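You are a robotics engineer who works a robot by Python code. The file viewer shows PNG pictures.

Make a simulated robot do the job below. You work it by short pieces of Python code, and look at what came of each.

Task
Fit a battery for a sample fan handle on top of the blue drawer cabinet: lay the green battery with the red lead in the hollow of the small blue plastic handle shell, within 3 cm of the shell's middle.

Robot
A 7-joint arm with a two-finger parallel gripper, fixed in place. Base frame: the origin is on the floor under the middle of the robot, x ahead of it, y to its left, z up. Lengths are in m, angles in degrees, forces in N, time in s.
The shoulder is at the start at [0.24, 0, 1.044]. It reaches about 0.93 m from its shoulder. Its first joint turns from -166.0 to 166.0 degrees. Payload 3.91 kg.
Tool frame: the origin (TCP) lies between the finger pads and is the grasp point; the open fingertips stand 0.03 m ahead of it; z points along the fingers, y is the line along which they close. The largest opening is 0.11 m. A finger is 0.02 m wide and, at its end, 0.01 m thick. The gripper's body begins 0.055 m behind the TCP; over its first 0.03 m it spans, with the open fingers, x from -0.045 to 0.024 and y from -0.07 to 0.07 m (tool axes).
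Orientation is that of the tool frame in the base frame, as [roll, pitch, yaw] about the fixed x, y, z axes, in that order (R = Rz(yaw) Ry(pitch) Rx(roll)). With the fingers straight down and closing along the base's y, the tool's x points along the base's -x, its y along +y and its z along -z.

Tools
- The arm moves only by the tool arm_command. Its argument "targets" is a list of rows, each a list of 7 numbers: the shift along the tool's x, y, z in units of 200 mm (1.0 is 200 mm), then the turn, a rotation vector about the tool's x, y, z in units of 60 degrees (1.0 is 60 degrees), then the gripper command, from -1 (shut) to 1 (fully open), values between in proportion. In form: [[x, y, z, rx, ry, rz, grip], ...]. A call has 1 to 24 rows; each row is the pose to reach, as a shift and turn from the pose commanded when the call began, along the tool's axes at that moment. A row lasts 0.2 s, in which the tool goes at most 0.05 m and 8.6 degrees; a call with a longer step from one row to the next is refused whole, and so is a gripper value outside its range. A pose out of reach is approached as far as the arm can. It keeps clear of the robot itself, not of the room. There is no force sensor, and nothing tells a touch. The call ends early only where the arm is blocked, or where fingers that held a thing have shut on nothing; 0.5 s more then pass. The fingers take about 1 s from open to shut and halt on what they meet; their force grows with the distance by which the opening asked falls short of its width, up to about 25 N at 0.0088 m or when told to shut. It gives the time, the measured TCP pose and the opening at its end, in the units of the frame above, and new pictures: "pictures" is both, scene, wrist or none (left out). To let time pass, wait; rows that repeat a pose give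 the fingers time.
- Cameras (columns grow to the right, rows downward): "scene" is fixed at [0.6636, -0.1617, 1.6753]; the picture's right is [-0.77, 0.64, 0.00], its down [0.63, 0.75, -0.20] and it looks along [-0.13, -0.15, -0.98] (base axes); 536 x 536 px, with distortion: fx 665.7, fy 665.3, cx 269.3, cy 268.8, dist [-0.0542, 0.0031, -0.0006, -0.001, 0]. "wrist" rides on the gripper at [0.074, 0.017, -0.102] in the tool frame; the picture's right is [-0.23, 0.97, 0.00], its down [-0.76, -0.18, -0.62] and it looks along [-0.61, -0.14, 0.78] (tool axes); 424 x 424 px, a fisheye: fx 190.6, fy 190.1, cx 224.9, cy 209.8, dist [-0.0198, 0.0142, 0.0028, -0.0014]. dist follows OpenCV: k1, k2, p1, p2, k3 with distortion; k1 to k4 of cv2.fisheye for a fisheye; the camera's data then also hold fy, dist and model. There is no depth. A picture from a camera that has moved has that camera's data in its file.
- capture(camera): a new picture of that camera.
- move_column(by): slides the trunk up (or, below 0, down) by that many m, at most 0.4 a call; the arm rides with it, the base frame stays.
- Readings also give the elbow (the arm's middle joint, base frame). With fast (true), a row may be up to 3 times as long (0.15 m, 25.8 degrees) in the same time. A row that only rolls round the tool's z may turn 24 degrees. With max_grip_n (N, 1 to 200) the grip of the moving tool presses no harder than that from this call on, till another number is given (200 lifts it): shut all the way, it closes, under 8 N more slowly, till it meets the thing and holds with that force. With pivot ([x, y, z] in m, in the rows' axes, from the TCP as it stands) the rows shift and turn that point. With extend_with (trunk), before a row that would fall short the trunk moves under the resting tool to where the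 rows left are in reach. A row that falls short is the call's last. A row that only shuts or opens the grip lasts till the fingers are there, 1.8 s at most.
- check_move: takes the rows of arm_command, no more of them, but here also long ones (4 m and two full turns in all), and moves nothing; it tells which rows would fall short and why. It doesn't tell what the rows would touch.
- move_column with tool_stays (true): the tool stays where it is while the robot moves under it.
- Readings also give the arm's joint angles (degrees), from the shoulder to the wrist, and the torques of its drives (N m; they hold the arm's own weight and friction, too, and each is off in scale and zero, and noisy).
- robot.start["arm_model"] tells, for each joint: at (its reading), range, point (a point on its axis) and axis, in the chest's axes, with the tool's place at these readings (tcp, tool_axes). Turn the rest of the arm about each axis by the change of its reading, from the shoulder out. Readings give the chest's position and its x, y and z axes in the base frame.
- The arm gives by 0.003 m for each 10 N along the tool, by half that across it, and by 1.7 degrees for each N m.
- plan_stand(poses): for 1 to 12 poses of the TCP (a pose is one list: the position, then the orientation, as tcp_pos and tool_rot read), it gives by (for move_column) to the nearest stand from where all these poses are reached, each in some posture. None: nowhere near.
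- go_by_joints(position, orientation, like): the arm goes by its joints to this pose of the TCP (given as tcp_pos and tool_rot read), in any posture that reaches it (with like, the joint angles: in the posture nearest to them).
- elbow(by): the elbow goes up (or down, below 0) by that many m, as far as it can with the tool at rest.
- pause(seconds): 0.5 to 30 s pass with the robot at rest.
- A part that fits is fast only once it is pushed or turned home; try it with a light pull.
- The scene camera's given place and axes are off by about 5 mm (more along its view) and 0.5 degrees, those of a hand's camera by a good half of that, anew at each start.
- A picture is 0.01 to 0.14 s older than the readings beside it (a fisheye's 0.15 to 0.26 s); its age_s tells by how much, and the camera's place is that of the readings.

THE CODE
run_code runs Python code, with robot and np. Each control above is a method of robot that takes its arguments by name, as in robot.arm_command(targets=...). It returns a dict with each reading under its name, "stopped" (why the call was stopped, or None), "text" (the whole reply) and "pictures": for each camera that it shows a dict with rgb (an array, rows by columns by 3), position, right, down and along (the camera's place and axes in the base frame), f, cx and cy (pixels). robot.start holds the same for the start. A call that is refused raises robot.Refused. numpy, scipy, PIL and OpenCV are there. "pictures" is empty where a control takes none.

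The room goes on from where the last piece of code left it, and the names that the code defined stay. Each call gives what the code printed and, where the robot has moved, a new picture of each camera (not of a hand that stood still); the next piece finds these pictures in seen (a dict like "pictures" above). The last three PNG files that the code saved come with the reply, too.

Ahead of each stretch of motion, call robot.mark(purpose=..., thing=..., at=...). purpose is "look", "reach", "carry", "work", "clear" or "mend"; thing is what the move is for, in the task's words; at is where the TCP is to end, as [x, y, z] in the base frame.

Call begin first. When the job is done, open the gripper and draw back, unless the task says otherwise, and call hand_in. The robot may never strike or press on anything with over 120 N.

Request:
begin()

```text
The code runs in /workdir/runs/start0.
clock: 0.0
tcp_pos: [0.4887, -0.1386, 1.0887]
tool_rot: [180.0, 0.0, -180.0]
grip_width: 0.1099
joint angles: [92.3, 99.2, -48.3, 128.1, -54.3, 114.6, -132.6]
joint torques: [-0.18, 14.02, 5.99, -3.02, 0.23, 0.12, -0.01]
elbow: [0.2538, -0.3533, 1.1223]
trunk travel left (down, up): [-0.559, 0.124]
chest position: [0.1394, -0.0016, 1.0437]
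chest axes: [[1.0, 0.0, 0.0], [0.0, 1.0, 0.0], [0.0, 0.0, 1.0]]
at 0 s; pictures: scene, wrist
```

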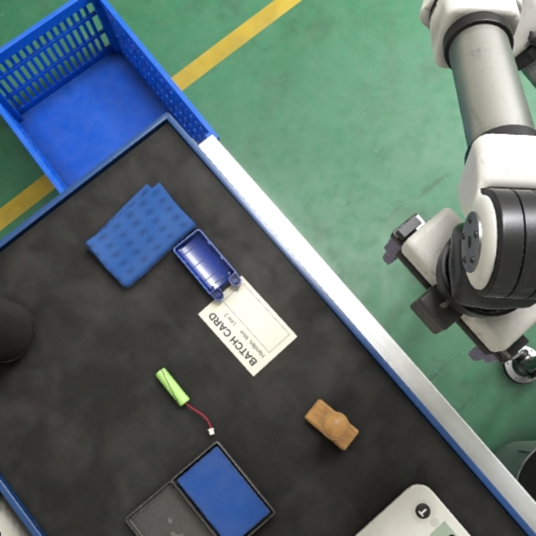

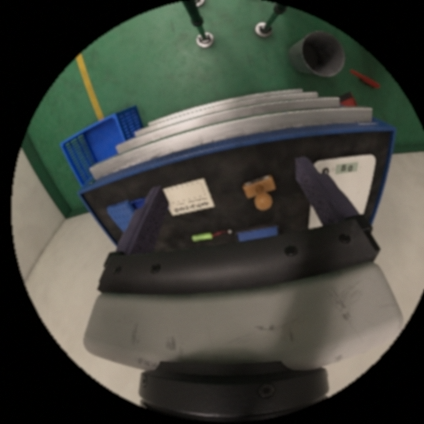

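```python
from PIL import Image
import cv2
s=robot.start
print(s.keys())
for k,v in s.items():
    if k!='pictures': print(k,v)
for c,p in s['pictures'].items():
    print(c,{k:v for k,v in p.items() if k!='rgb'})
sc=s['pictures']['scene']; wr=s['pictures']['wrist']
Image.fromarray(sc['rgb']).crop((140,200,300,360)).resize((960,960),Image.BICUBIC).save('a.png')
Image.fromarray(sc['rgb']).crop((130,340,250,460)).resize((960,960),Image.BICUBIC).save('b.png')
Image.fromarray(wr['rgb']).crop((70,100,400,300)).resize((1320,800),Image.BICUBIC).save('c.png')
```

```text
dict_keys(['stopped', 'text', 'clock', 'tcp_pos', 'tool_rot', 'grip_width', 'joint angles', 'joint torques', 'elbow', 'trunk travel left (down, up)', 'chest position', 'chest axes', 'pictures', 'arm_model'])
stopped None
text clock: 0.0
tcp_pos: [0.4887, -0.1386, 1.0887]
tool_rot: [180.0, 0.0, -180.0]
grip_width: 0.1099
joint angles: [92.3, 99.2, -48.3, 128.1, -54.3, 114.6, -132.6]
joint torques: [-0.18, 14.02, 5.99, -3.02, 0.23, 0.12, -0.01]
elbow: [0.2538, -0.3533, 1.1223]
trunk travel left (down, up): [-0.559, 0.124]
chest position: [0.1394, -0.0016, 1.0437]
chest axes: [[1.0, 0.0, 0.0], [0.0, 1.0, 0.0], [0.0, 0.0, 1.0]]
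clock 0.0
tcp_pos [0.4887, -0.1386, 1.0887]
tool_rot [180.0, 0.0, -180.0]
grip_width 0.1099
joint angles [92.3, 99.2, -48.3, 128.1, -54.3, 114.6, -132.6]
joint torques [-0.18, 14.02, 5.99, -3.02, 0.23, 0.12, -0.01]
elbow [0.2538, -0.3533, 1.1223]
trunk travel left (down, up) [-0.559, 0.124]
chest position [0.1394, -0.0016, 1.0437]
chest axes [[1.0, 0.0, 0.0], [0.0, 1.0, 0.0], [0.0, 0.0, 1.0]]
arm_model {'at': [92.35, 99.24, -48.34, 128.1, -54.26, 114.63, -132.64], 'range': [[-164.0, 164.0], [-66.0, 124.0], [-147.0, 147.0], [2.0, 147.0], [-164.0, 164.0], [-115.0, 115.0], [-172.0, 172.0]], 'point': [[0.1, 0.0, 0.1], [0.1, 0.0, 0.0], [0.0956, -0.1065, 0.0173], [0.1119, -0.3524, 0.0809], [0.1981, -0.3011, 0.1477], [0.3488, -0.1375, 0.2499], [0.3489, -0.1375, 0.1799]], 'axis': [[0.0, 0.0, -1.0], [-0.9992, 0.041, 0.0], [-0.0404, -0.9862, 0.1605], [-0.6593, 0.147, 0.7374], [0.6158, 0.6683, 0.4173], [-0.7353, 0.6777, -0.0004], [0.0006, 0.0001, -1.0]], 'slides': [False, False, False, False, False, False, False], 'tcp': [0.349, -0.1375, 0.0449], 'tool_axes': [[-1.0, 0.0005, -0.0006], [0.0005, 1.0, 0.0001], [0.0006, 0.0001, -1.0]]}
scene {'position': array([ 0.6636, -0.1617,  1.6753]), 'right': array([-0.7663,  0.6425,  0.    ]), 'down': array([ 0.6298,  0.7512, -0.1976]), 'along': array([-0.127 , -0.1514, -0.9803]), 'f': 665.7, 'cx': 269.3, 'cy': 268.8, 'fy': 665.3, 'dist': array([-0.0542,  0.0031, -0.0006, -0.001 ,  0.    ]), 'model': 'radial', 'age_s': 0.08}
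wrist {'position': array([ 0.4138, -0.1207,  1.1901]), 'right': array([2.269e-01, 9.739e-01, 7.000e-04]), 'down': array([ 0.762 , -0.178 ,  0.6226]), 'along': array([ 0.6065, -0.1407, -0.7825]), 'f': 190.6, 'cx': 224.9, 'cy': 209.8, 'fy': 190.1, 'dist': array([-0.0198,  0.0142,  0.0028, -0.0014]), 'model': 'fisheye', 'age_s': 0.243}
at 0 s; pictures: a.png, b.png, c.png
```

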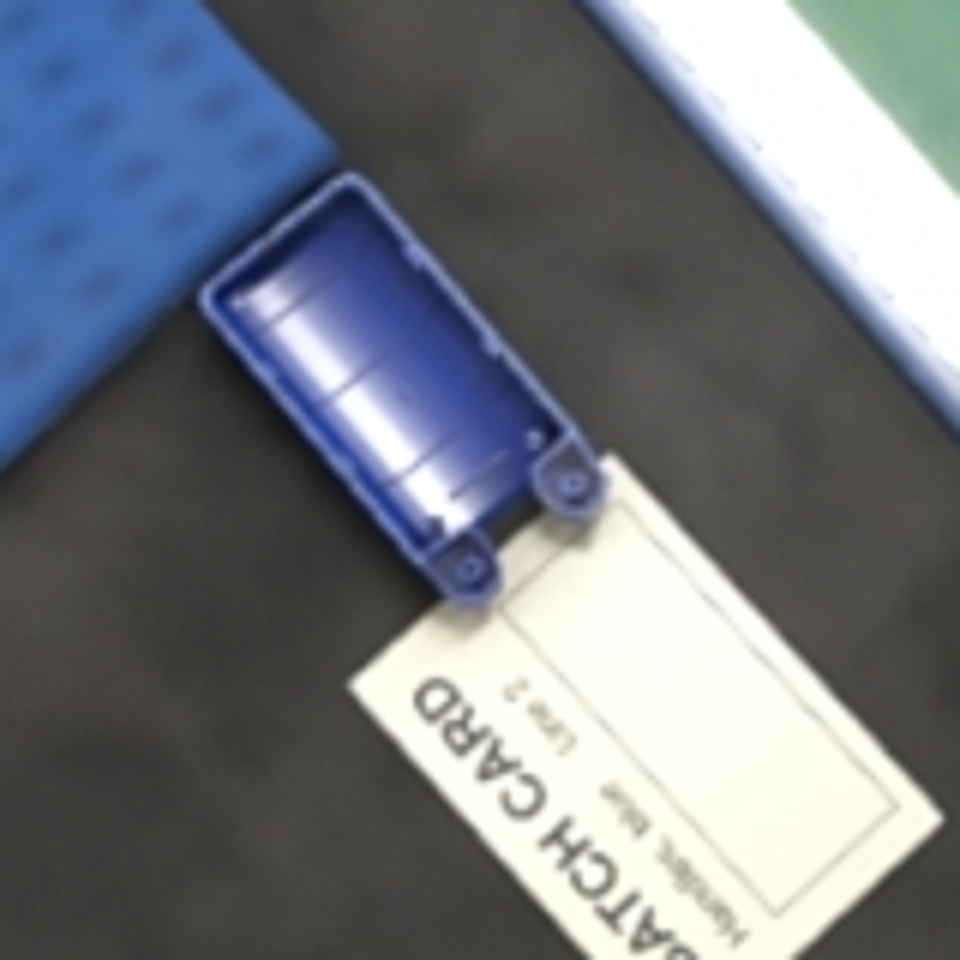

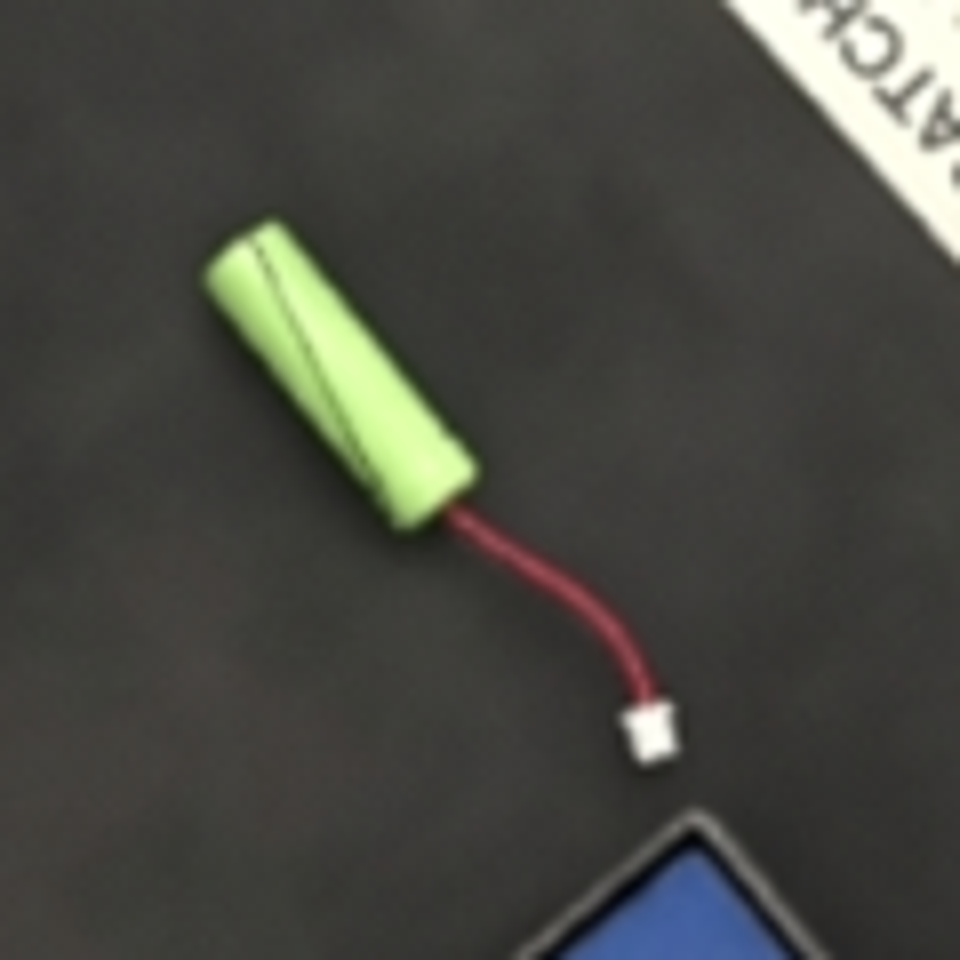

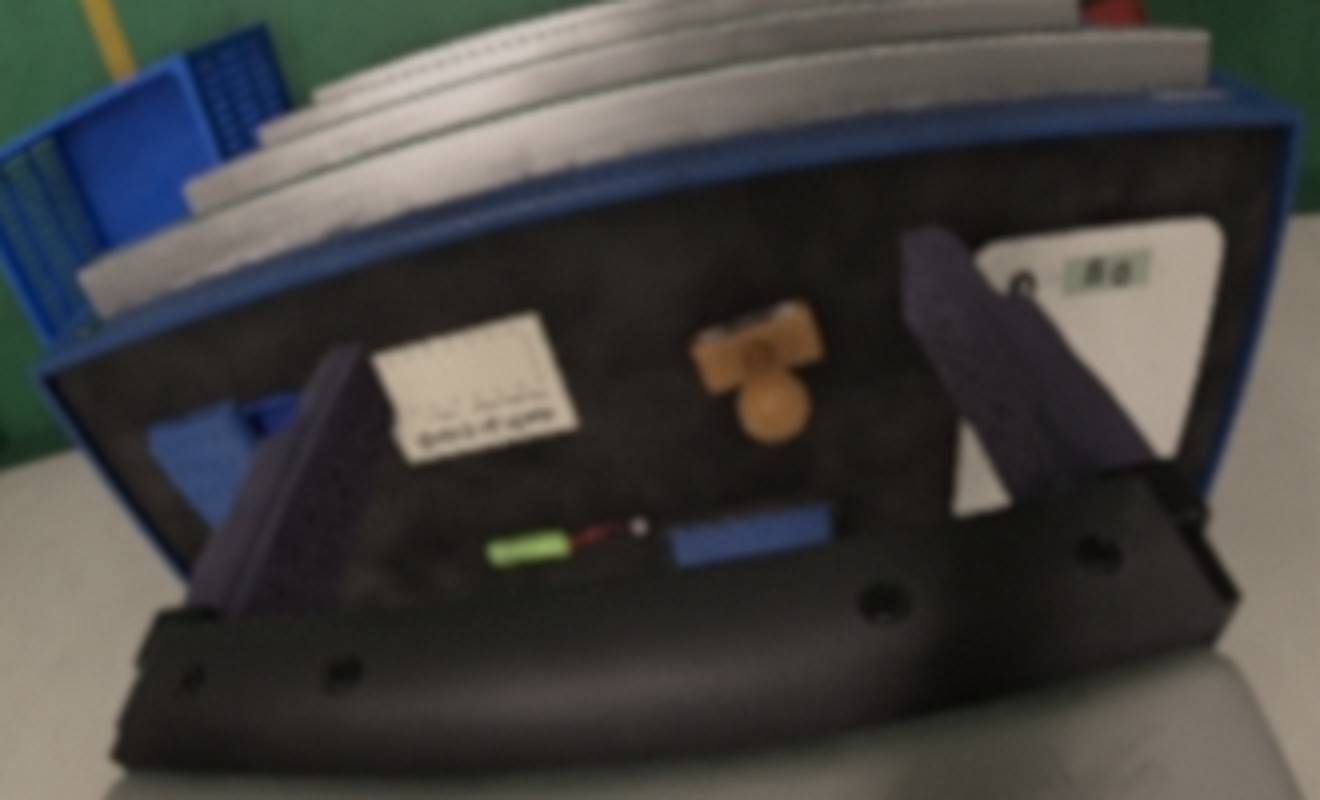

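```python
def ray(p,uv):
    K=np.array([[p['f'],0,p['cx']],[0,p['fy'],p['cy']],[0,0,1]])
    pt=np.array(uv,float).reshape(1,1,2)
    if p['model']=='fisheye': n=cv2.fisheye.undistortPoints(pt,K,np.array(p['dist']).reshape(4,1))[0,0]
    else: n=cv2.undistortPoints(pt,K,np.array(p['dist']))[0,0]
    d=n[0]*p['right']+n[1]*p['down']+p['along']
    return np.array(p['position']),d/np.linalg.norm(d)
def proj(p,X):
    K=np.array([[p['f'],0,p['cx']],[0,p['fy'],p['cy']],[0,0,1]])
    X=np.atleast_2d(np.array(X,float))-p['position']
    c=np.stack([X@p['right'],X@p['down'],X@p['along']],1).reshape(-1,1,3)
    if p['model']=='fisheye': u=cv2.fisheye.projectPoints(c,np.zeros(3),np.zeros(3),K,np.array(p['dist']).reshape(4,1))[0]
    else: u=cv2.projectPoints(c,np.zeros(3),np.zeros(3),K,np.array(p['dist']))[0]
    return u.reshape(-1,2)
def tri(*rs):
    A=np.zeros((3,3));b=np.zeros(3)
    for o,d in rs:
        M=np.eye(3)-np.outer(d,d);A+=M;b+=M@o
    X=np.linalg.solve(A,b)
    return X,[round(float(np.linalg.norm(np.cross(X-o,d))),4) for o,d in rs]
def onz(p,uv,z):
    o,d=ray(p,uv);return o+d*(z-o[2])/d[2]
np.set_printoptions(precision=4,suppress=True)
A=lambda x,y:(140+x/6-.5,200+y/6-.5)
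B=lambda x,y:(130+x/8-.5,340+y/8-.5)
C=lambda x,y:(70+x/4-.5,100+y/4-.5)
pairs={'c1':(A(610,453),C(373,357)),'c2':(A(945,818),C(538,311)),'c3':((253.3,375.5),C(580,427)),'c4':(A(347,685),C(411,466)),
'plug':(B(651,732),C(640,526)),'batend':(B(238,248),C(489,553)),'batlead':(B(440,500),C(570,543)),'corner':((167,114),C(37,372))}
for k,(a,b) in pairs.items(): print(k,*tri(ray(sc,a),ray(wr,b)))
Image.fromarray(sc['rgb']).resize((1072,1072),Image.BICUBIC).save('a.png')
```

```text
c1 [ 0.59   -0.3043  0.847 ] [0.0024, 0.0024]
c2 [ 0.5847 -0.2028  0.8514] [0.0009, 0.0009]
c3 [ 0.6574 -0.1999  0.8567] [0.0009, 0.0009]
c4 [ 0.6615 -0.3032  0.8585] [0.0018, 0.0018]
plug [ 0.7384 -0.1826  0.8587] [0.0018, 0.0018]
batend [ 0.7402 -0.28    0.8603] [0.0034, 0.0034]
batlead [ 0.7411 -0.2286  0.8608] [0.001, 0.001]
corner [ 0.5278 -0.5328  0.8612] [0.0001, 0.0001]
at 0 s; pictures: a.png
```

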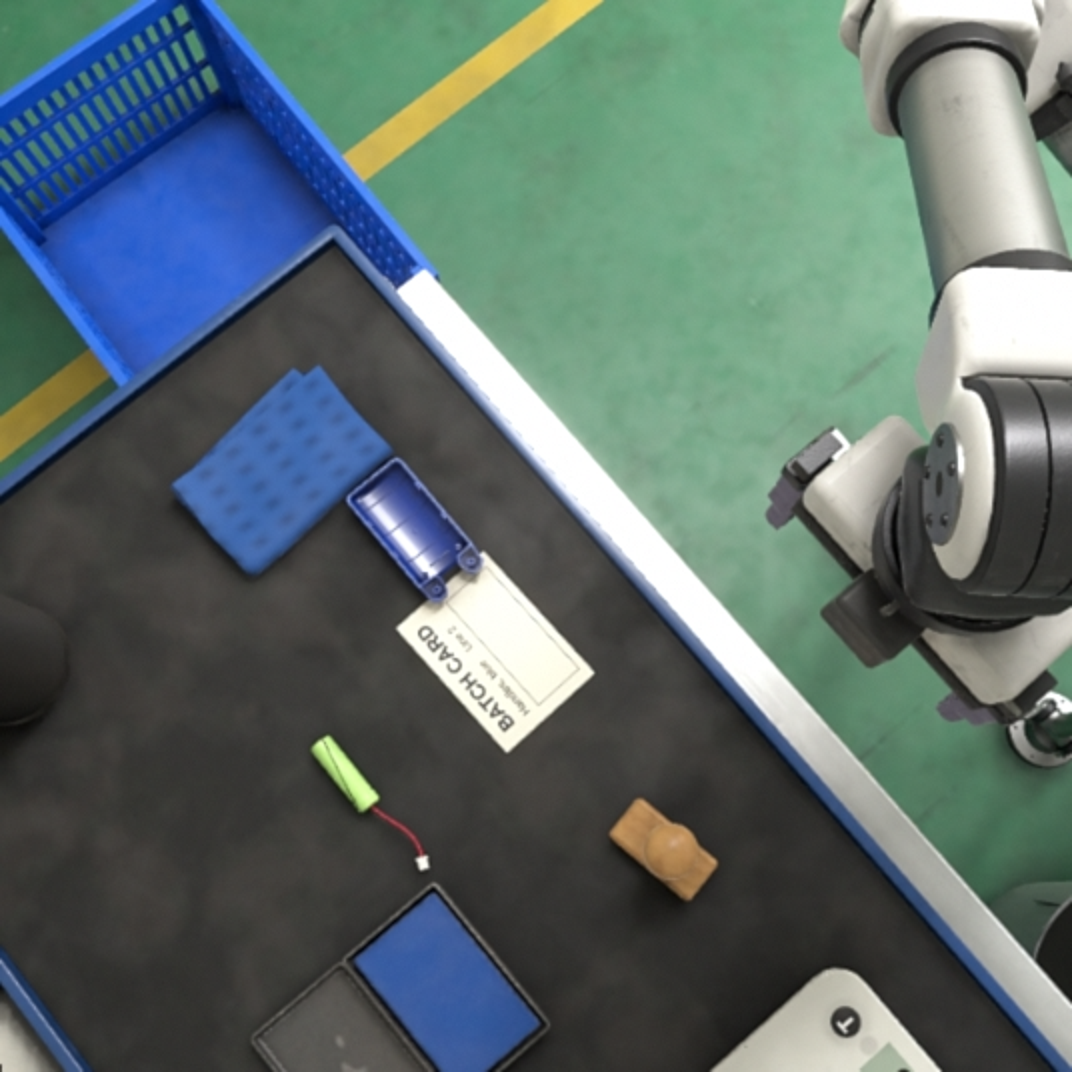

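```python
Z=0.853
for k in ['c1','c2','c3','c4']: print(k,onz(sc,pairs[k][0],Z))
print('bat',[onz(sc,B(*q),Z+.007) for q in [(203,275),(274,219),(481,472),(402,531),(238,248),(440,500),(651,732)]])
print('shell',[onz(sc,A(*q),Z+.016) for q in [(197,297),(350,170),(575,425),(420,560),(573,485),(470,568),(600,505),(470,605)]])
print('dark',onz(sc,(10,330),Z),onz(sc,(34,330),Z))
print('ink',onz(sc,(217,442),Z+.012),onz(sc,(172,480),Z+.012))
print('stamp',tri(ray(sc,(336,424)),ray(wr,C(773,405))))
for yaw in [-90,90]:
    print(yaw,robot.plan_stand(poses=[[0.741,-0.255,0.885,180,0,yaw],[0.62,-0.345,0.89,180,0,yaw],[0.741,-0.255,0.98,180,0,yaw]])['text'])
for sg in [1,-1]:
    print(robot.check_move(targets=[[-(0.741-0.4887)/.2,(-0.255+.1386)/.2,(1.0887-.96)/.2,0,0,sg*1.5,0],[-(0.741-0.4887)/.2,(-0.255+.1386)/.2,(1.0887-.885)/.2,0,0,sg*1.5,0],[-(0.62-0.4887)/.2,(-0.345+.1386)/.2,(1.0887-.885)/.2,0,0,sg*1.5,0]])['text'])
im=np.clip((sc['rgb'][250:420,0:120]/255.)**.5*255,0,255).astype(np.uint8)
Image.fromarray(im).resize((600,850),Image.BICUBIC).save('a.png')
```

```text
c1 [ 0.5893 -0.3053  0.853 ]
c2 [ 0.5852 -0.2019  0.853 ]
c3 [ 0.6576 -0.1992  0.853 ]
c4 [ 0.6623 -0.3025  0.853 ]
bat [array([ 0.7481, -0.277 ,  0.86  ]), array([ 0.7345, -0.2768,  0.86  ]), array([ 0.7341, -0.227 ,  0.86  ]), array([ 0.7487, -0.2278,  0.86  ]), array([ 0.7415, -0.2768,  0.86  ]), array([ 0.7414, -0.2277,  0.86  ]), array([ 0.7386, -0.1808,  0.86  ])]
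shell [array([ 0.6354, -0.383 ,  0.869 ]), array([ 0.5941, -0.3838,  0.869 ]), array([ 0.5925, -0.3117,  0.869 ]), array([ 0.6347, -0.3103,  0.869 ]), array([ 0.6008, -0.3023,  0.869 ]), array([ 0.6279, -0.3024,  0.869 ]), array([ 0.5992, -0.2955,  0.869 ]), array([ 0.6327, -0.2965,  0.869 ])]
dark [ 0.8548 -0.4366  0.853 ] [ 0.8315 -0.4172  0.853 ]
ink [ 0.7406 -0.1661  0.865 ] [ 0.8088 -0.1661  0.865 ]
stamp (array([ 0.6217, -0.0973,  0.9158]), [0.0017, 0.0017])
-90 by: 0.0
90 by: 0.0
every row is in reach
would fall short: row 1, 2, 3 (row 1: joint 6, 7 at its end (1 is at the shoulder); short by 0.199 m and 58.0 degrees; another posture of the arm reaches the last pose; with extend_with the robot looks for a place from which the rows are in reach)
at 0 s; pictures: scene, wrist, a.png
```

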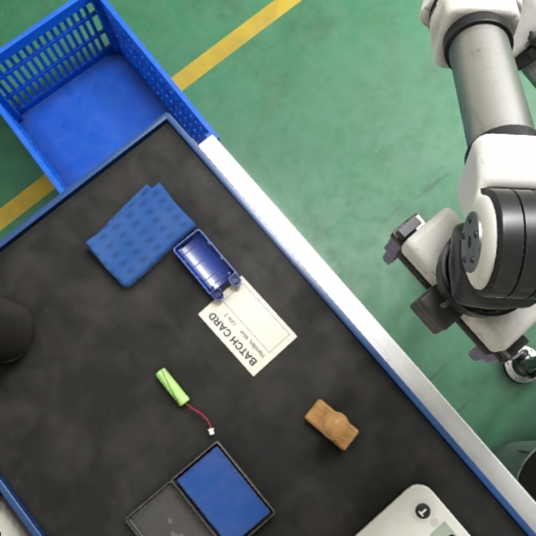

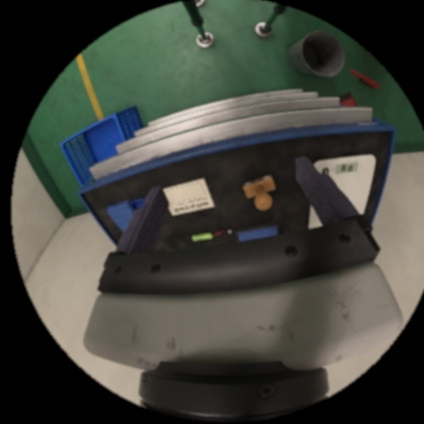

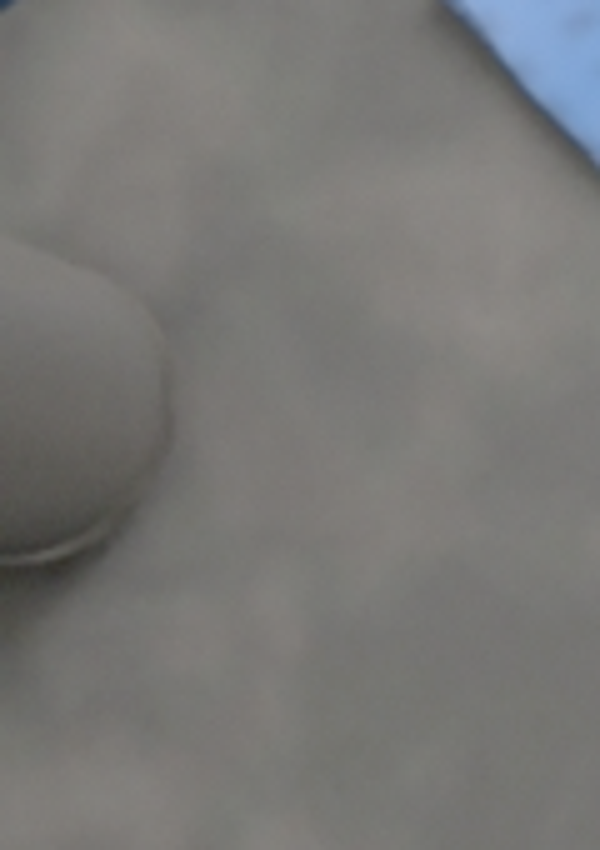

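```python
from scipy.spatial.transform import Rotation as Rot
def RM(rpy): return Rot.from_euler('xyz',rpy,degrees=True).as_matrix()
cmd={'p':np.array(s['tcp_pos'],float),'R':RM(s['tool_rot']),'g':1.0}
G=lambda w: w/0.11*2-1
def row(p,R,g):
    d=cmd['R'].T@(np.array(p)-cmd['p'])/0.2
    r=np.degrees(Rot.from_matrix(cmd['R'].T@R).as_rotvec())/60
    return [float(v) for v in (*d,*r,g)]
def send(poses,**kw):
    r=robot.arm_command(targets=[row(*q) for q in poses],**kw)
    cmd['p'],cmd['R'],cmd['g']=np.array(poses[-1][0],float),poses[-1][1],poses[-1][2]
    print(r['text']);return r
def line(p,R,g,n,ease=0.6):
    rv=Rot.from_matrix(cmd['R'].T@R).as_rotvec();out=[]
    for i in range(1,n+1):
        t=i/n;u=(1-ease)*t+ease*(3*t*t-2*t**3)
        out.append((cmd['p']+(np.array(p)-cmd['p'])*u,cmd['R']@Rot.from_rotvec(rv*u).as_matrix(),cmd['g']+(g-cmd['g'])*min(1,t*1.2)))
    return out
Rg=RM([180,0,90]);print(Rg)
P=[0.7414,-0.252,0.935]
ps=line(P,Rg,G(0.045),15)
ck=robot.check_move(targets=[row(*q) for q in ps])['text'];print(ck)
if 'every row' in ck:
    robot.mark(purpose='reach',thing='green battery with the red lead',at=[0.7414,-0.252,0.885])
    r1=send(ps,pictures='both')
    w1=robot.capture(camera='wrist')['pictures']['wrist']
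    print({k:v for k,v in w1.items() if k!='rgb'})
    Image.fromarray(w1['rgb']).crop((70,90,340,290)).resize((1350,1000),Image.BICUBIC).save('c.png')
```

```text
[[ 0.  1.  0.]
 [ 1. -0. -0.]
 [ 0.  0. -1.]]
every row is in reach
clock: 3.5
tcp_pos: [0.741, -0.25, 0.9357]
tool_rot: [179.9, 0.0, 89.9]
grip_width: 0.0441
joint angles: [71.1, 105.4, -91.8, 87.6, -74.6, 88.9, -73.8]
joint torques: [0.21, 20.68, 9.03, -1.26, 0.13, 0.01, -0.03]
elbow: [0.3846, -0.3189, 1.138]
joints allow a turn about the tool's z of: [250.0, -100.0]
trunk travel left (down, up): [-0.559, 0.124]
chest position: [0.14, 0.0007, 1.0423]
chest axes: [[1.0, 0.0, 0.0001], [0.0, 1.0, 0.0], [-0.0001, 0.0, 1.0]]
{'position': array([ 0.758 , -0.177 ,  1.0361]), 'right': array([ 0.9731, -0.2304,  0.0027]), 'down': array([-0.1815, -0.7594,  0.6248]), 'along': array([-0.1419, -0.6085, -0.7807]), 'f': 190.6, 'cx': 224.9, 'cy': 209.8, 'fy': 190.1, 'dist': array([-0.0198,  0.0142,  0.0028, -0.0014]), 'model': 'fisheye', 'age_s': 0.235}
at 4 s; pictures: scene, wrist, c.png
```

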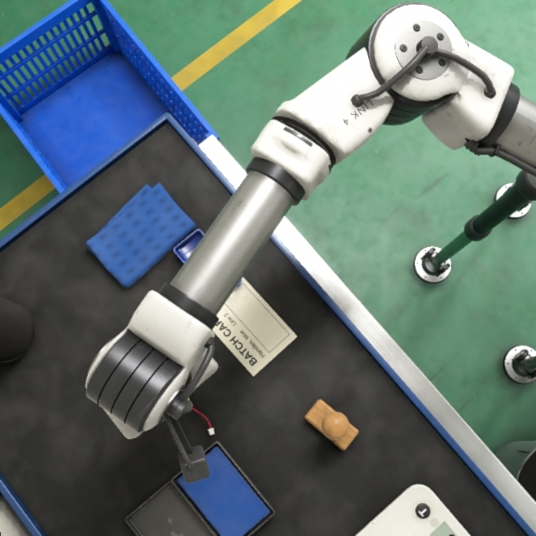

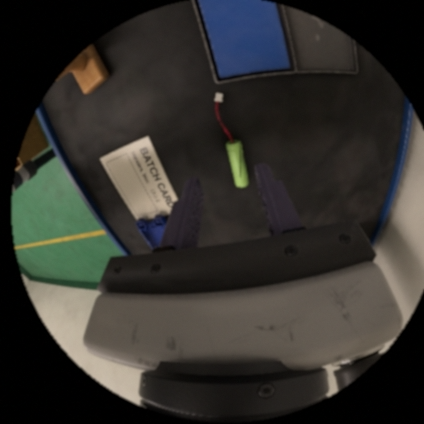

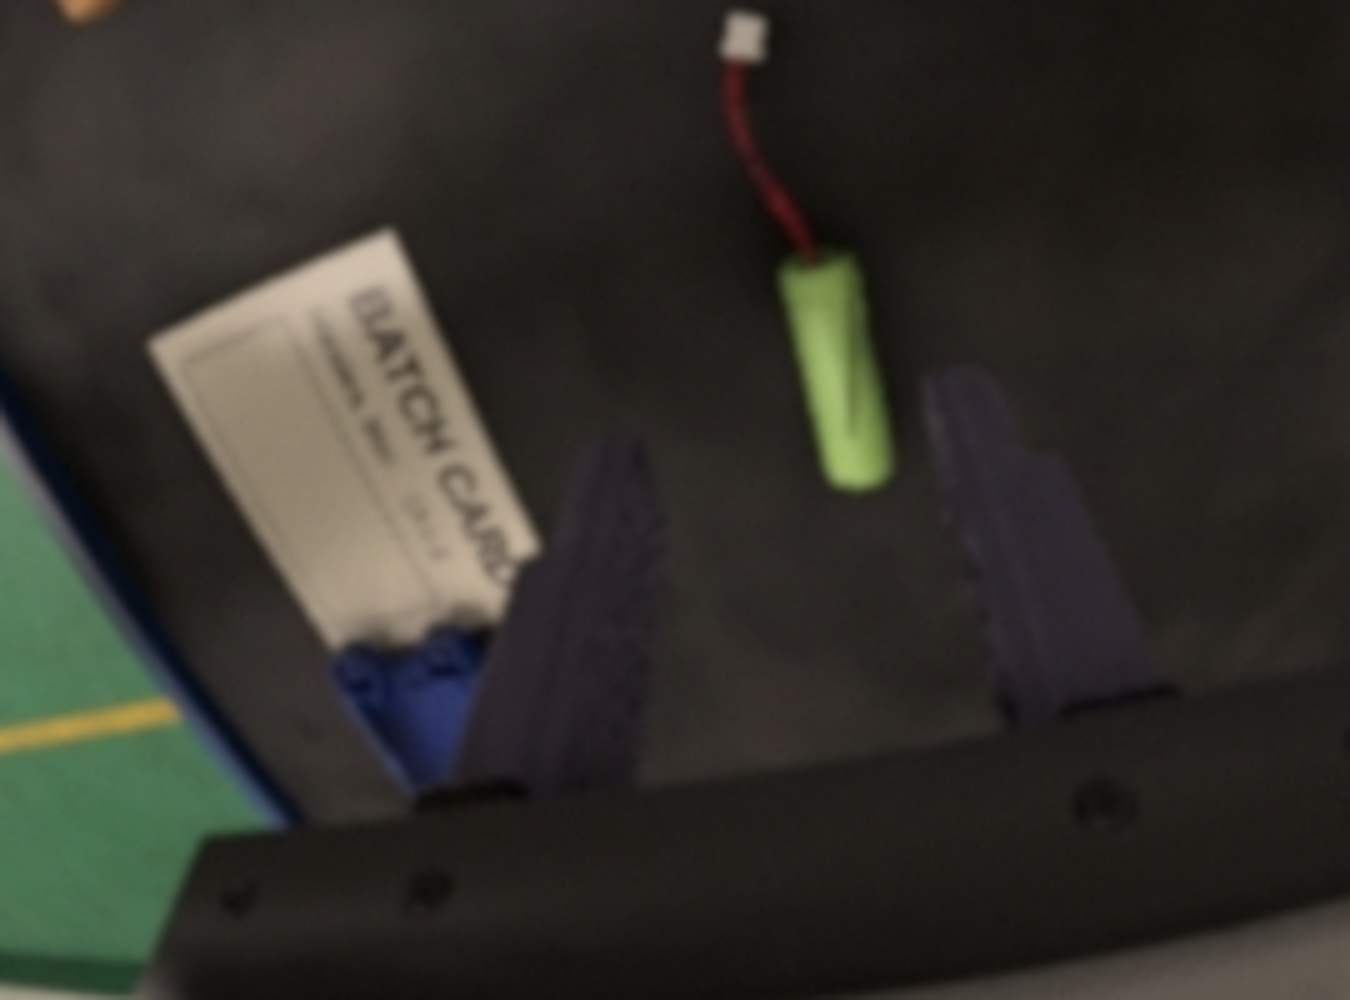

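```python
def avg(cam,n=6):
    ps=[robot.capture(camera=cam) for _ in range(n)]
    p=dict(ps[-1]['pictures'][cam]);p['rgb']=np.mean([q['pictures'][cam]['rgb'].astype(float) for q in ps],0)
    print(ps[-1]['text'][:200]);return p
def zoom(p,box,k,name,gam=0.7,pts=None):
    x0,y0,x1,y1=box
    im=(np.clip(p['rgb'][y0:y1,x0:x1]/255.,0,1)**gam*255).astype(np.float32)
    im=np.clip(cv2.resize(im,None,fx=k,fy=k,interpolation=cv2.INTER_CUBIC),0,255).astype(np.uint8)
    if pts is not None:
        for u in proj(p,pts): cv2.circle(im,(int((u[0]+.5-x0)*k),int((u[1]+.5-y0)*k)),3,(255,0,0),-1)
    Image.fromarray(im).save(name)
w1=avg('wrist');print(w1['position'])
D=lambda x,y:(70+x/5-.5,90+y/5-.5)
o1={'c2':D(146,344),'c3':D(392,225),'plug':D(744,36),'batend':D(860,468),'batlead':D(818,265)}
for k,u in o1.items():
    print(k,'w-w',*tri(ray(wr,pairs[k][1]),ray(w1,u)),'s-w',*tri(ray(sc,pairs[k][0]),ray(w1,u)))
T=np.array(r1['tcp_pos']);Rt=RM(r1['tool_rot'])
tips=[T+Rt@np.array([x,sg*(0.022+y),0.03]) for x in(-.01,.01) for y in (0,.01) for sg in (1,-1)]
zoom(w1,(150,80,320,260),6,'a.png',pts=tips)
zoom(w1,(60,0,380,180),4,'b.png')
zoom(wr,(155,165,295,255),9,'c.png')
```

```text
taken
[ 0.758  -0.177   1.0361]
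c2 w-w [ 0.5887 -0.2079  0.8431] [0.0021, 0.0021] s-w [ 0.5845 -0.2066  0.8395] [0.0041, 0.0041]
c3 w-w [ 0.6668 -0.2053  0.8438] [0.0014, 0.0014] s-w [ 0.6584 -0.2047  0.8286] [0.0044, 0.0044]
plug w-w [ 0.7493 -0.1882  0.8471] [0.0016, 0.0016] s-w [ 0.7454 -0.1874  0.8043] [0.0056, 0.0056]
batend w-w [ 0.7514 -0.2895  0.8482] [0.0002, 0.0002] s-w [ 0.7465 -0.2778  0.8646] [0.0057, 0.0057]
batlead w-w [ 0.7524 -0.2361  0.8501] [0.0027, 0.0027] s-w [ 0.7469 -0.2302  0.8666] [0.0068, 0.0068]
at 4 s; pictures: a.png, b.png, c.png
```

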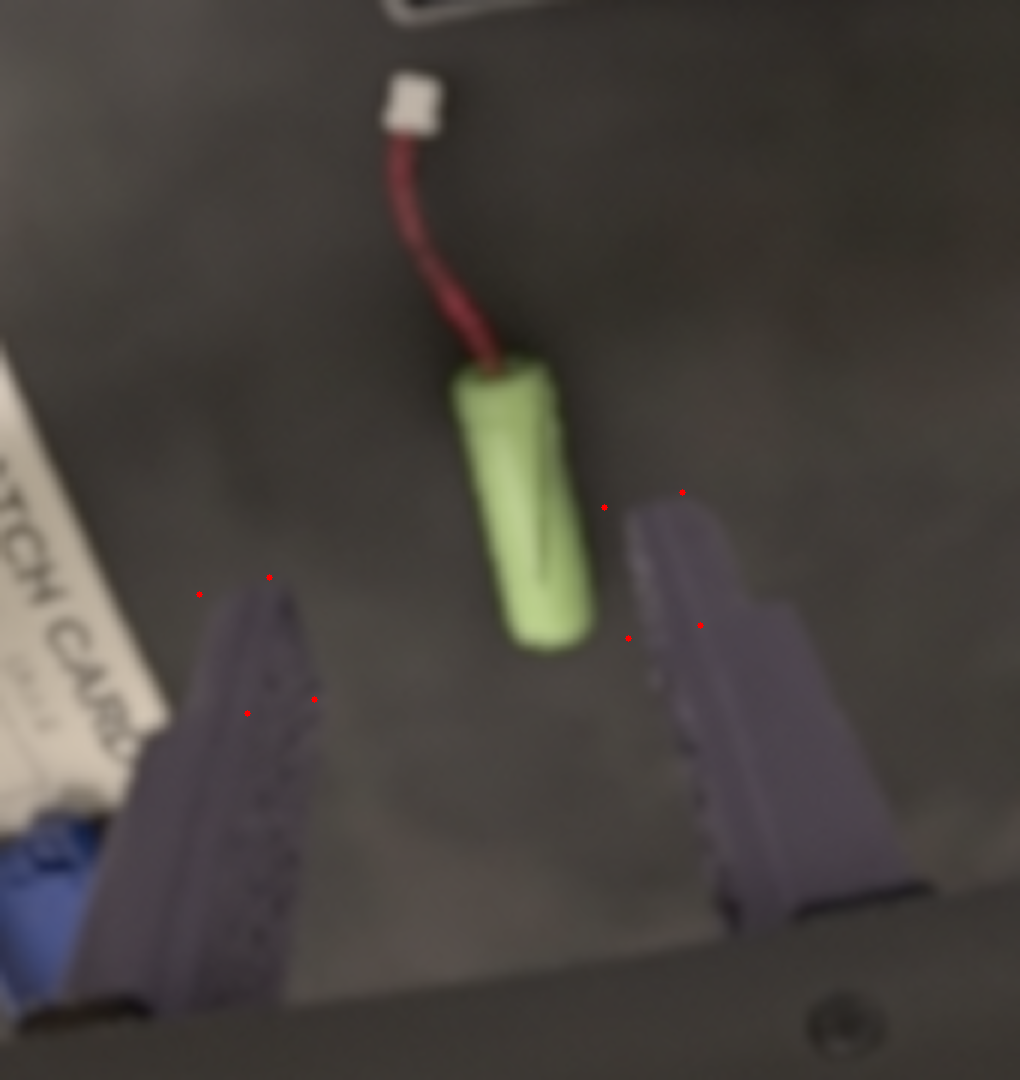

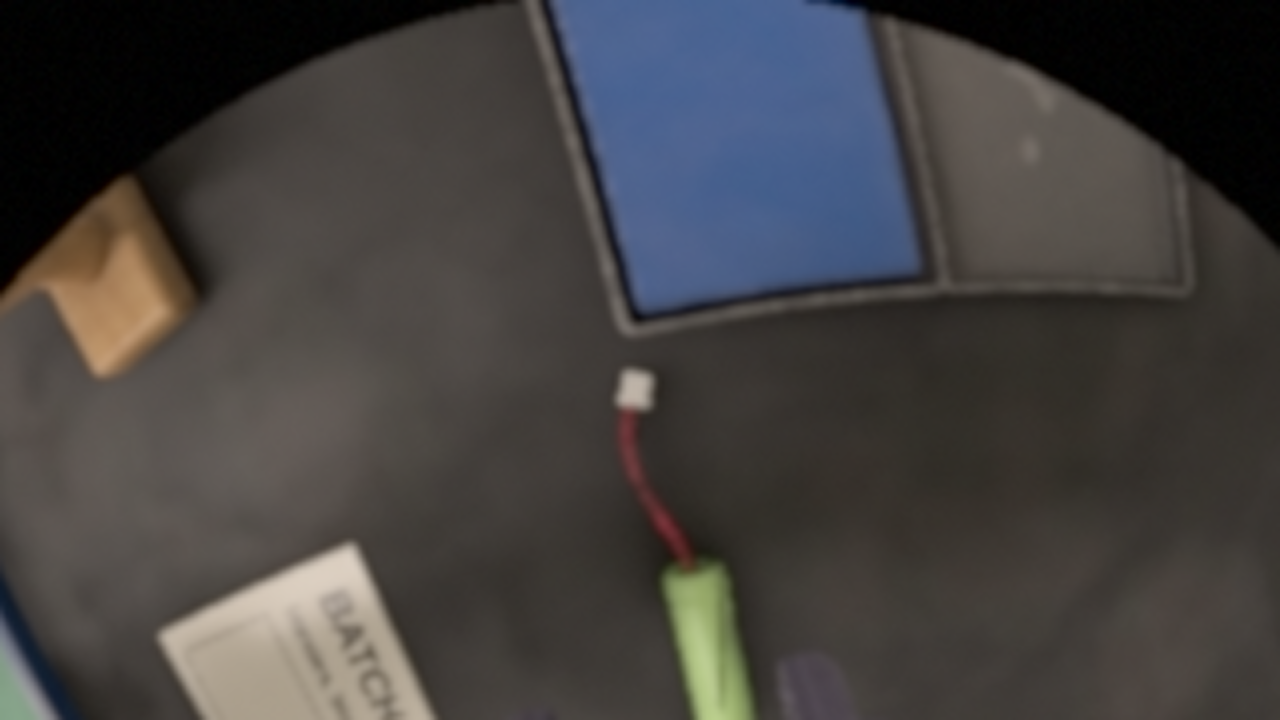

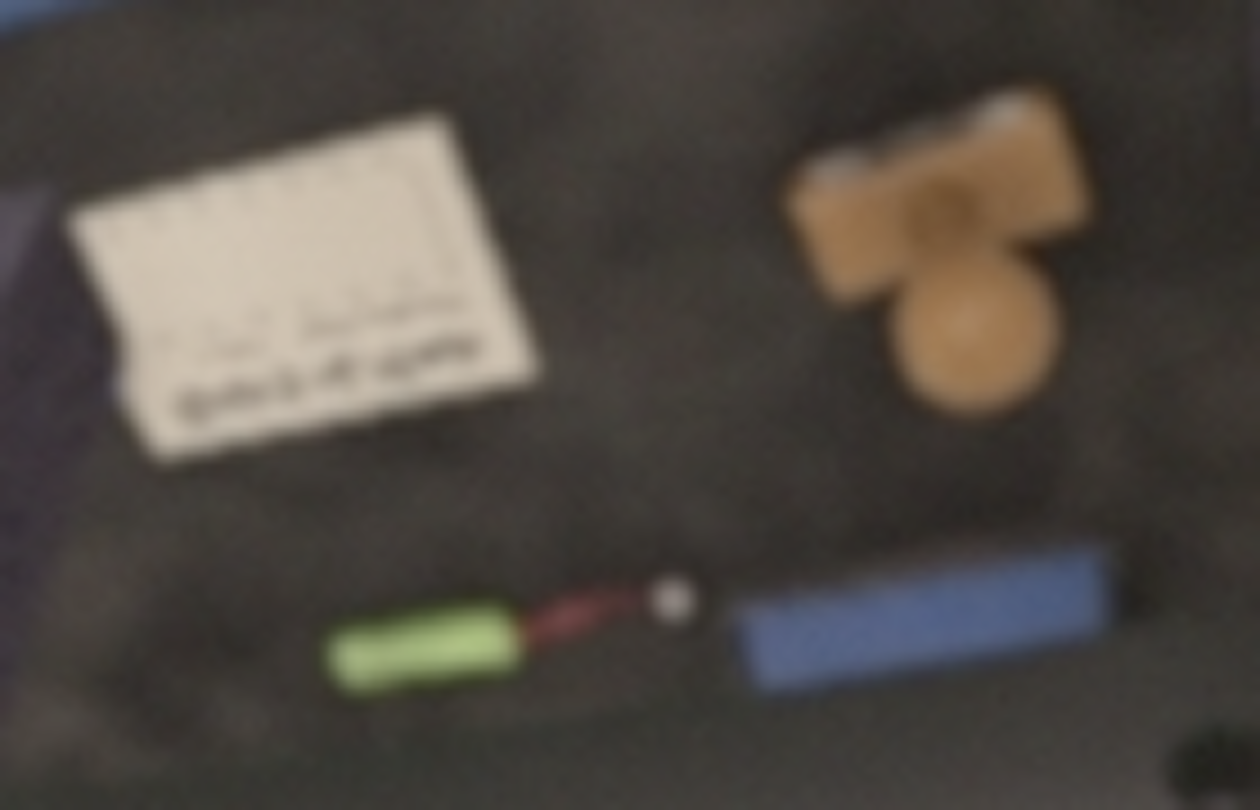

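```python
T0=np.array(s['tcp_pos']);R0=RM(s['tool_rot'])
tips0=[T0+R0@np.array([x,sg*(0.055+y),0.03]) for x in(-.01,.01) for y in (0,.01) for sg in (1,-1)]
zoom(wr,(100,130,400,290),5,'a.png',pts=tips0)
zoom(sc,(370,200,536,390),6,'b.png',pts=tips0,gam=1)
zoom(wr,(50,0,330,200),5,'c.png')
sc1=avg('scene',3)
```

```text
taken
at 4 s; pictures: a.png, b.png, c.png
```

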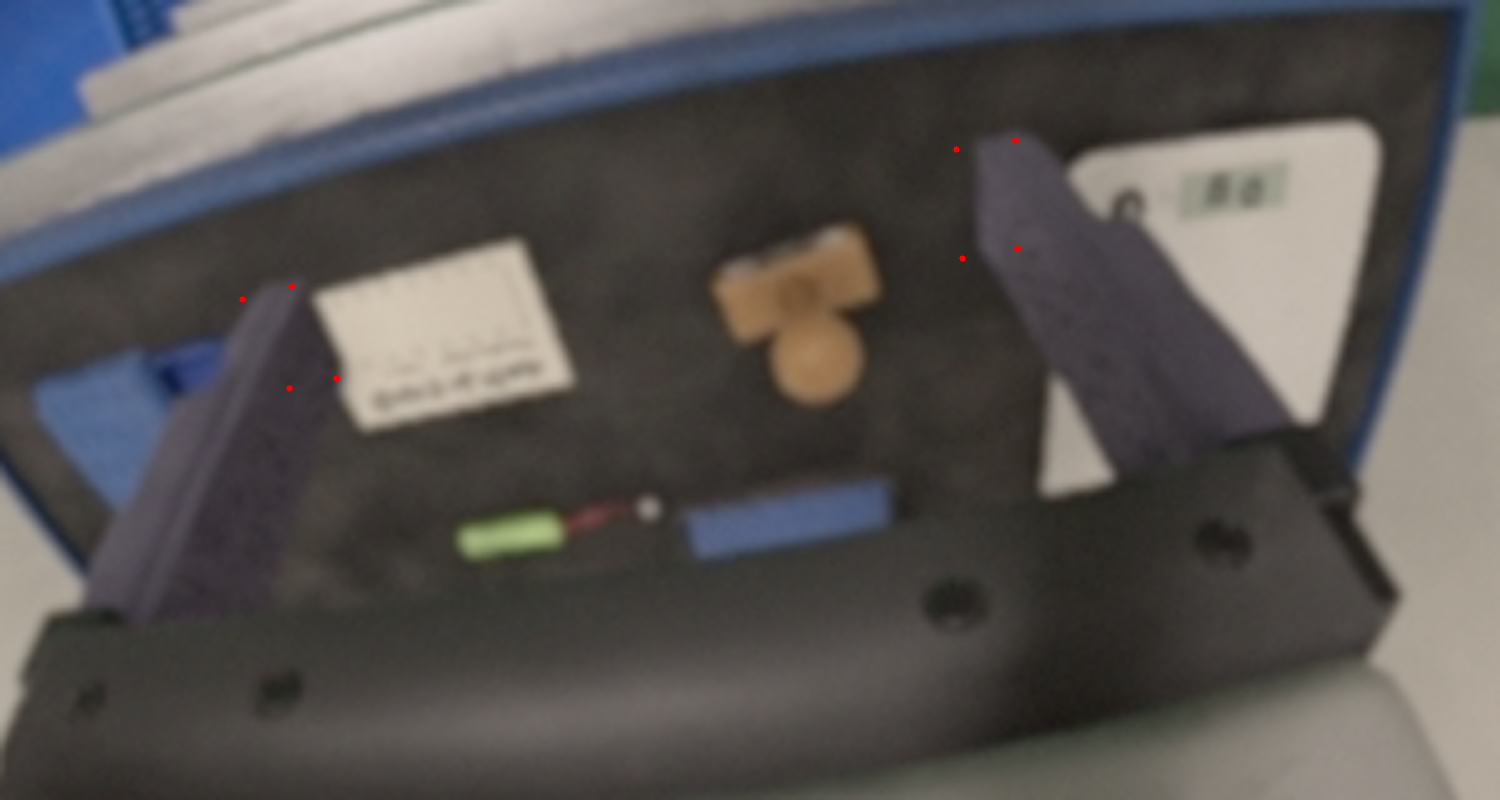

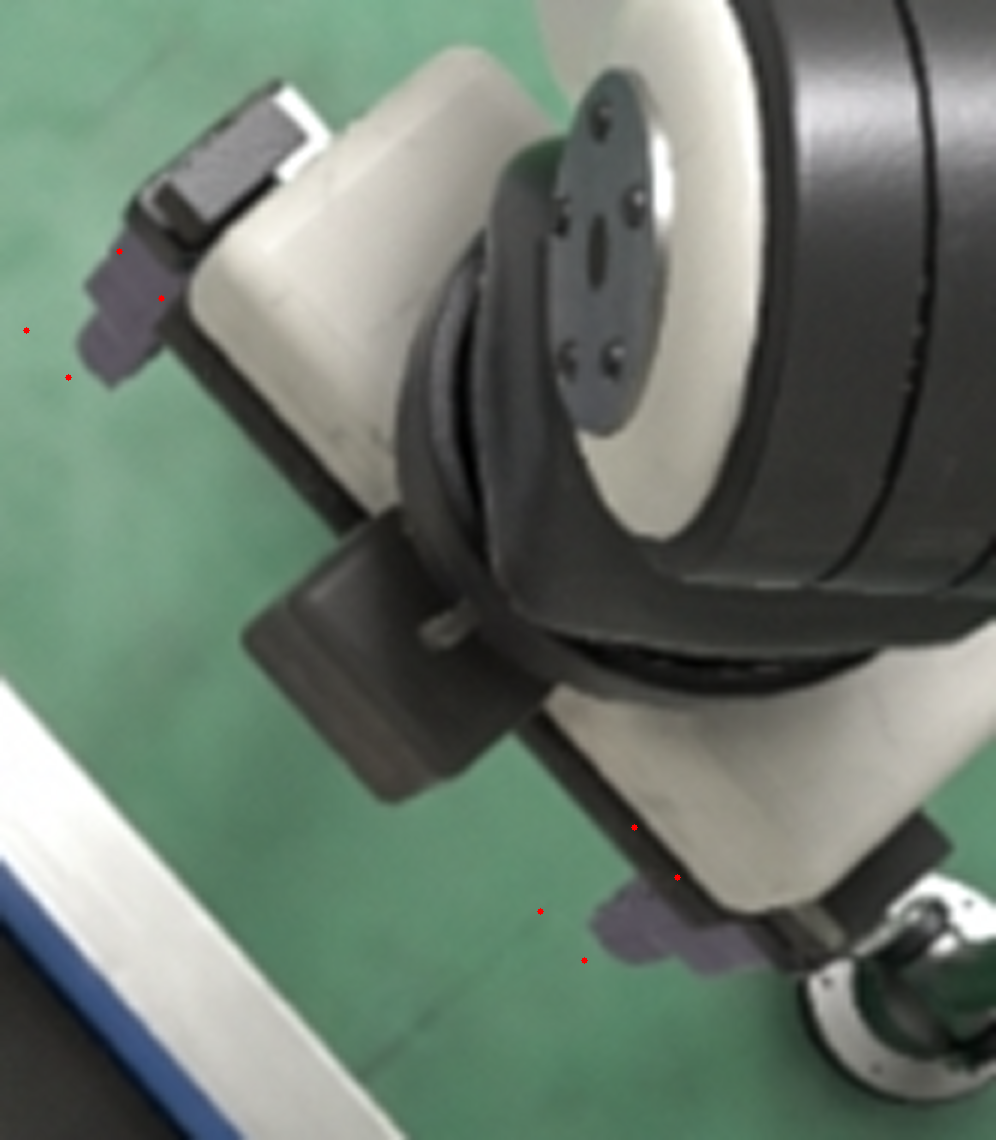

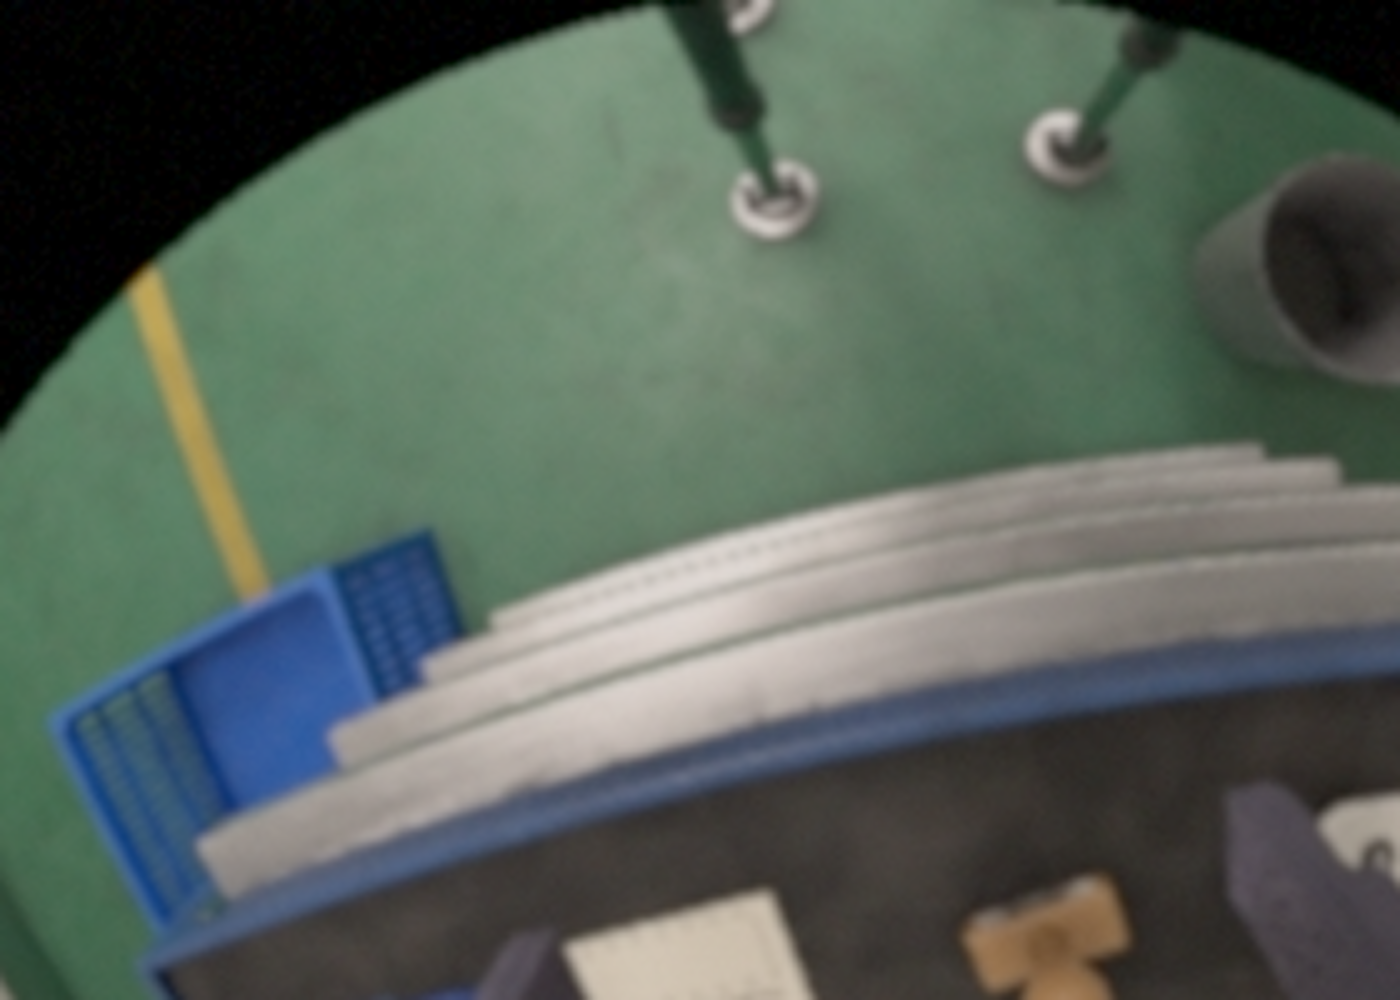

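```python
from scipy.optimize import least_squares
def px(o,k): return lambda x,y:(o[0]+x/k-.5,o[1]+y/k-.5)
E=px((100,130),5);F=px((150,80),6);H=px((370,200),6);I=px((60,0),4);J=px((155,165),9);Kk=px((50,0),5);S2=px((0,0),2)
def corr(p,x):
    q=dict(p);M=np.stack([p['right'],p['down'],p['along']],1)
    v=x[0:6] if p['model']=='radial' else x[6:12]
    q['position']=p['position']+M@v[:3];M=M@Rot.from_rotvec(v[3:]).as_matrix()
    q['right'],q['down'],q['along']=M.T;return q
cams={'s':sc,'w0':wr,'w1':w1}
obs={
'c1':{'s':A(610,453),'w0':J(66,217)},
'c2':{'s':A(945,818),'w0':J(443,112),'w1':I(157,636)},
'c3':{'s':S2(508,752),'w0':J(543,381),'w1':I(355,541)},
'c4':{'s':A(347,685),'w0':J(157,467)},
'plug':{'s':B(651,732),'w0':J(674,599),'w1':F(413,104)},
'batlead':{'s':B(441,501),'w0':J(518,636),'w1':F(501,378)},
'batend':{'s':B(238,248),'w0':J(335,663),'w1':F(551,618)},
'ink':{'s':S2(435,892),'w0':J(735,609),'w1':I(640,316)},
'ink2':{'s':S2(354,961),'w1':I(922,273)},
'ink3':{'s':S2(253,1040),'w1':I(1190,292)},
'foot1':{'s':(433.3,264.5),'w0':Kk(775,200)},
'foot2':{'s':(523,364.5),'w0':Kk(1067,148)},
'knob':{'s':S2(672,849),'w0':J(975,330)},
'corner':{'s':S2(334,236),'w0':Kk(157,975)},
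}
known=[('w0',T0,R0,[.01,.055,.03],E(975,143)),('w0',T0,R0,[-.01,.055,.03],E(980,250)),('w0',T0,R0,[.01,-.055,.03],E(305,280)),
('w1',T,Rt,[.01,.022,.03],F(626,506)),('w1',T,Rt,[.01,-.022,.03],F(290,578)),('w1',T,Rt,[-.01,-.022,.03],F(328,695)),
('s',T0,R0,[-.01,-.055,.03],H(112,388)),('s',T0,R0,[-.01,.055,.03],H(588,922))]
def BA():
    names=list(obs)
    X0=[onz(cams[list(obs[n])[0]],list(obs[n].values())[0],0.02 if 'foot' in n else .85) for n in names]
    def res(x):
        r=list(x[:12]/np.array([.004,.004,.007,.007,.007,.007,.0025,.0025,.0035,.004,.004,.004]))
        cc={k:corr(p,x) for k,p in cams.items()}
        for i,n in enumerate(names):
            X=x[13+3*i:16+3*i]
            for c,u in obs[n].items(): r+=list((proj(cc[c],X)[0]-u)/(1.2 if n in('batend','corner','batlead') else .6))
            if n in('c1','c2','c3','c4'): r.append((X[2]-x[12])/.0003)
        for c,Tt,Rr,v,u in known: r+=list((proj(cc[c],Tt+Rr@np.array(v))[0]-u)/1.2)
        return np.array(r)
    o=least_squares(res,np.r_[np.zeros(12),.85,np.ravel(X0)],x_scale=.003)
    sd=np.sqrt(np.diag(np.linalg.inv(o.jac.T@o.jac)))
    print('cost',o.cost,len(o.fun)-len(o.x),o.x[:12],'Z',o.x[12],sd[12])
    for i,n in enumerate(names): print(n,o.x[13+3*i:16+3*i],sd[13+3*i:16+3*i])
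    return o.x
xx=BA();Z=xx[12]
scc=corr(sc,xx);w1c=corr(w1,xx)
print('bat',[onz(scc,B(*q),Z+.007) for q in [(203,275),(274,219),(481,472),(402,531)]])
print('batw',[onz(w1c,F(*q),Z+.007) for q in [(508,622),(594,612),(550,372),(452,388)]])
print('shell',[onz(scc,A(*q),Z+.016) for q in [(197,297),(350,170),(575,425),(420,560),(573,485),(470,568),(600,505),(470,605)]])
```

```text
cost 31.462668486933293 45 [-0.0048 -0.0001 -0.0054  0.0038 -0.0048  0.0091 -0.0028  0.0003  0.0003
 -0.0021 -0.0015 -0.0003] Z 0.8464347298140601 0.0014925522644783993
c1 [ 0.5931 -0.3139  0.8463] [0.0009 0.001  0.0015]
c2 [ 0.5888 -0.2098  0.8464] [0.0008 0.0007 0.0015]
c3 [ 0.6645 -0.2071  0.8464] [0.0007 0.0007 0.0015]
c4 [ 0.668  -0.3136  0.8465] [0.0009 0.001  0.0015]
plug [ 0.7462 -0.1898  0.8514] [0.0006 0.0007 0.0027]
batlead [ 0.7489 -0.2375  0.8536] [0.001  0.0014 0.0041]
batend [ 0.7483 -0.2879  0.8514] [0.0011 0.0017 0.0036]
ink [ 0.7514 -0.1724  0.8539] [0.0006 0.0007 0.0027]
ink2 [ 0.8111 -0.1724  0.8714] [0.0021 0.0008 0.0069]
ink3 [ 0.8871 -0.1762  0.8612] [0.0018 0.0009 0.0032]
foot1 [ 0.1115 -0.1683 -0.0313] [0.0199 0.0037 0.0654]
foot2 [ 0.0823  0.1963 -0.1335] [0.0207 0.0151 0.0682]
knob [ 0.6283 -0.1024  0.9088] [0.0009 0.0008 0.0022]
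corner [ 0.5339 -0.5402  0.8593] [0.0018 0.0036 0.0057]
bat [array([ 0.7549, -0.2878,  0.8534]), array([ 0.7411, -0.2874,  0.8534]), array([ 0.741 , -0.2368,  0.8534]), array([ 0.7558, -0.2377,  0.8534])]
batw [array([ 0.7404, -0.2849,  0.8534]), array([ 0.7564, -0.2863,  0.8534]), array([ 0.7574, -0.2386,  0.8534]), array([ 0.7409, -0.2378,  0.8534])]
shell [array([ 0.6395, -0.3946,  0.8624]), array([ 0.5975, -0.3951,  0.8624]), array([ 0.5965, -0.3217,  0.8624]), array([ 0.6394, -0.3206,  0.8624]), array([ 0.605 , -0.3121,  0.8624]), array([ 0.6325, -0.3126,  0.8624]), array([ 0.6035, -0.3052,  0.8624]), array([ 0.6375, -0.3066,  0.8624])]
at 4 s; pictures: none, as the robot has not moved
```

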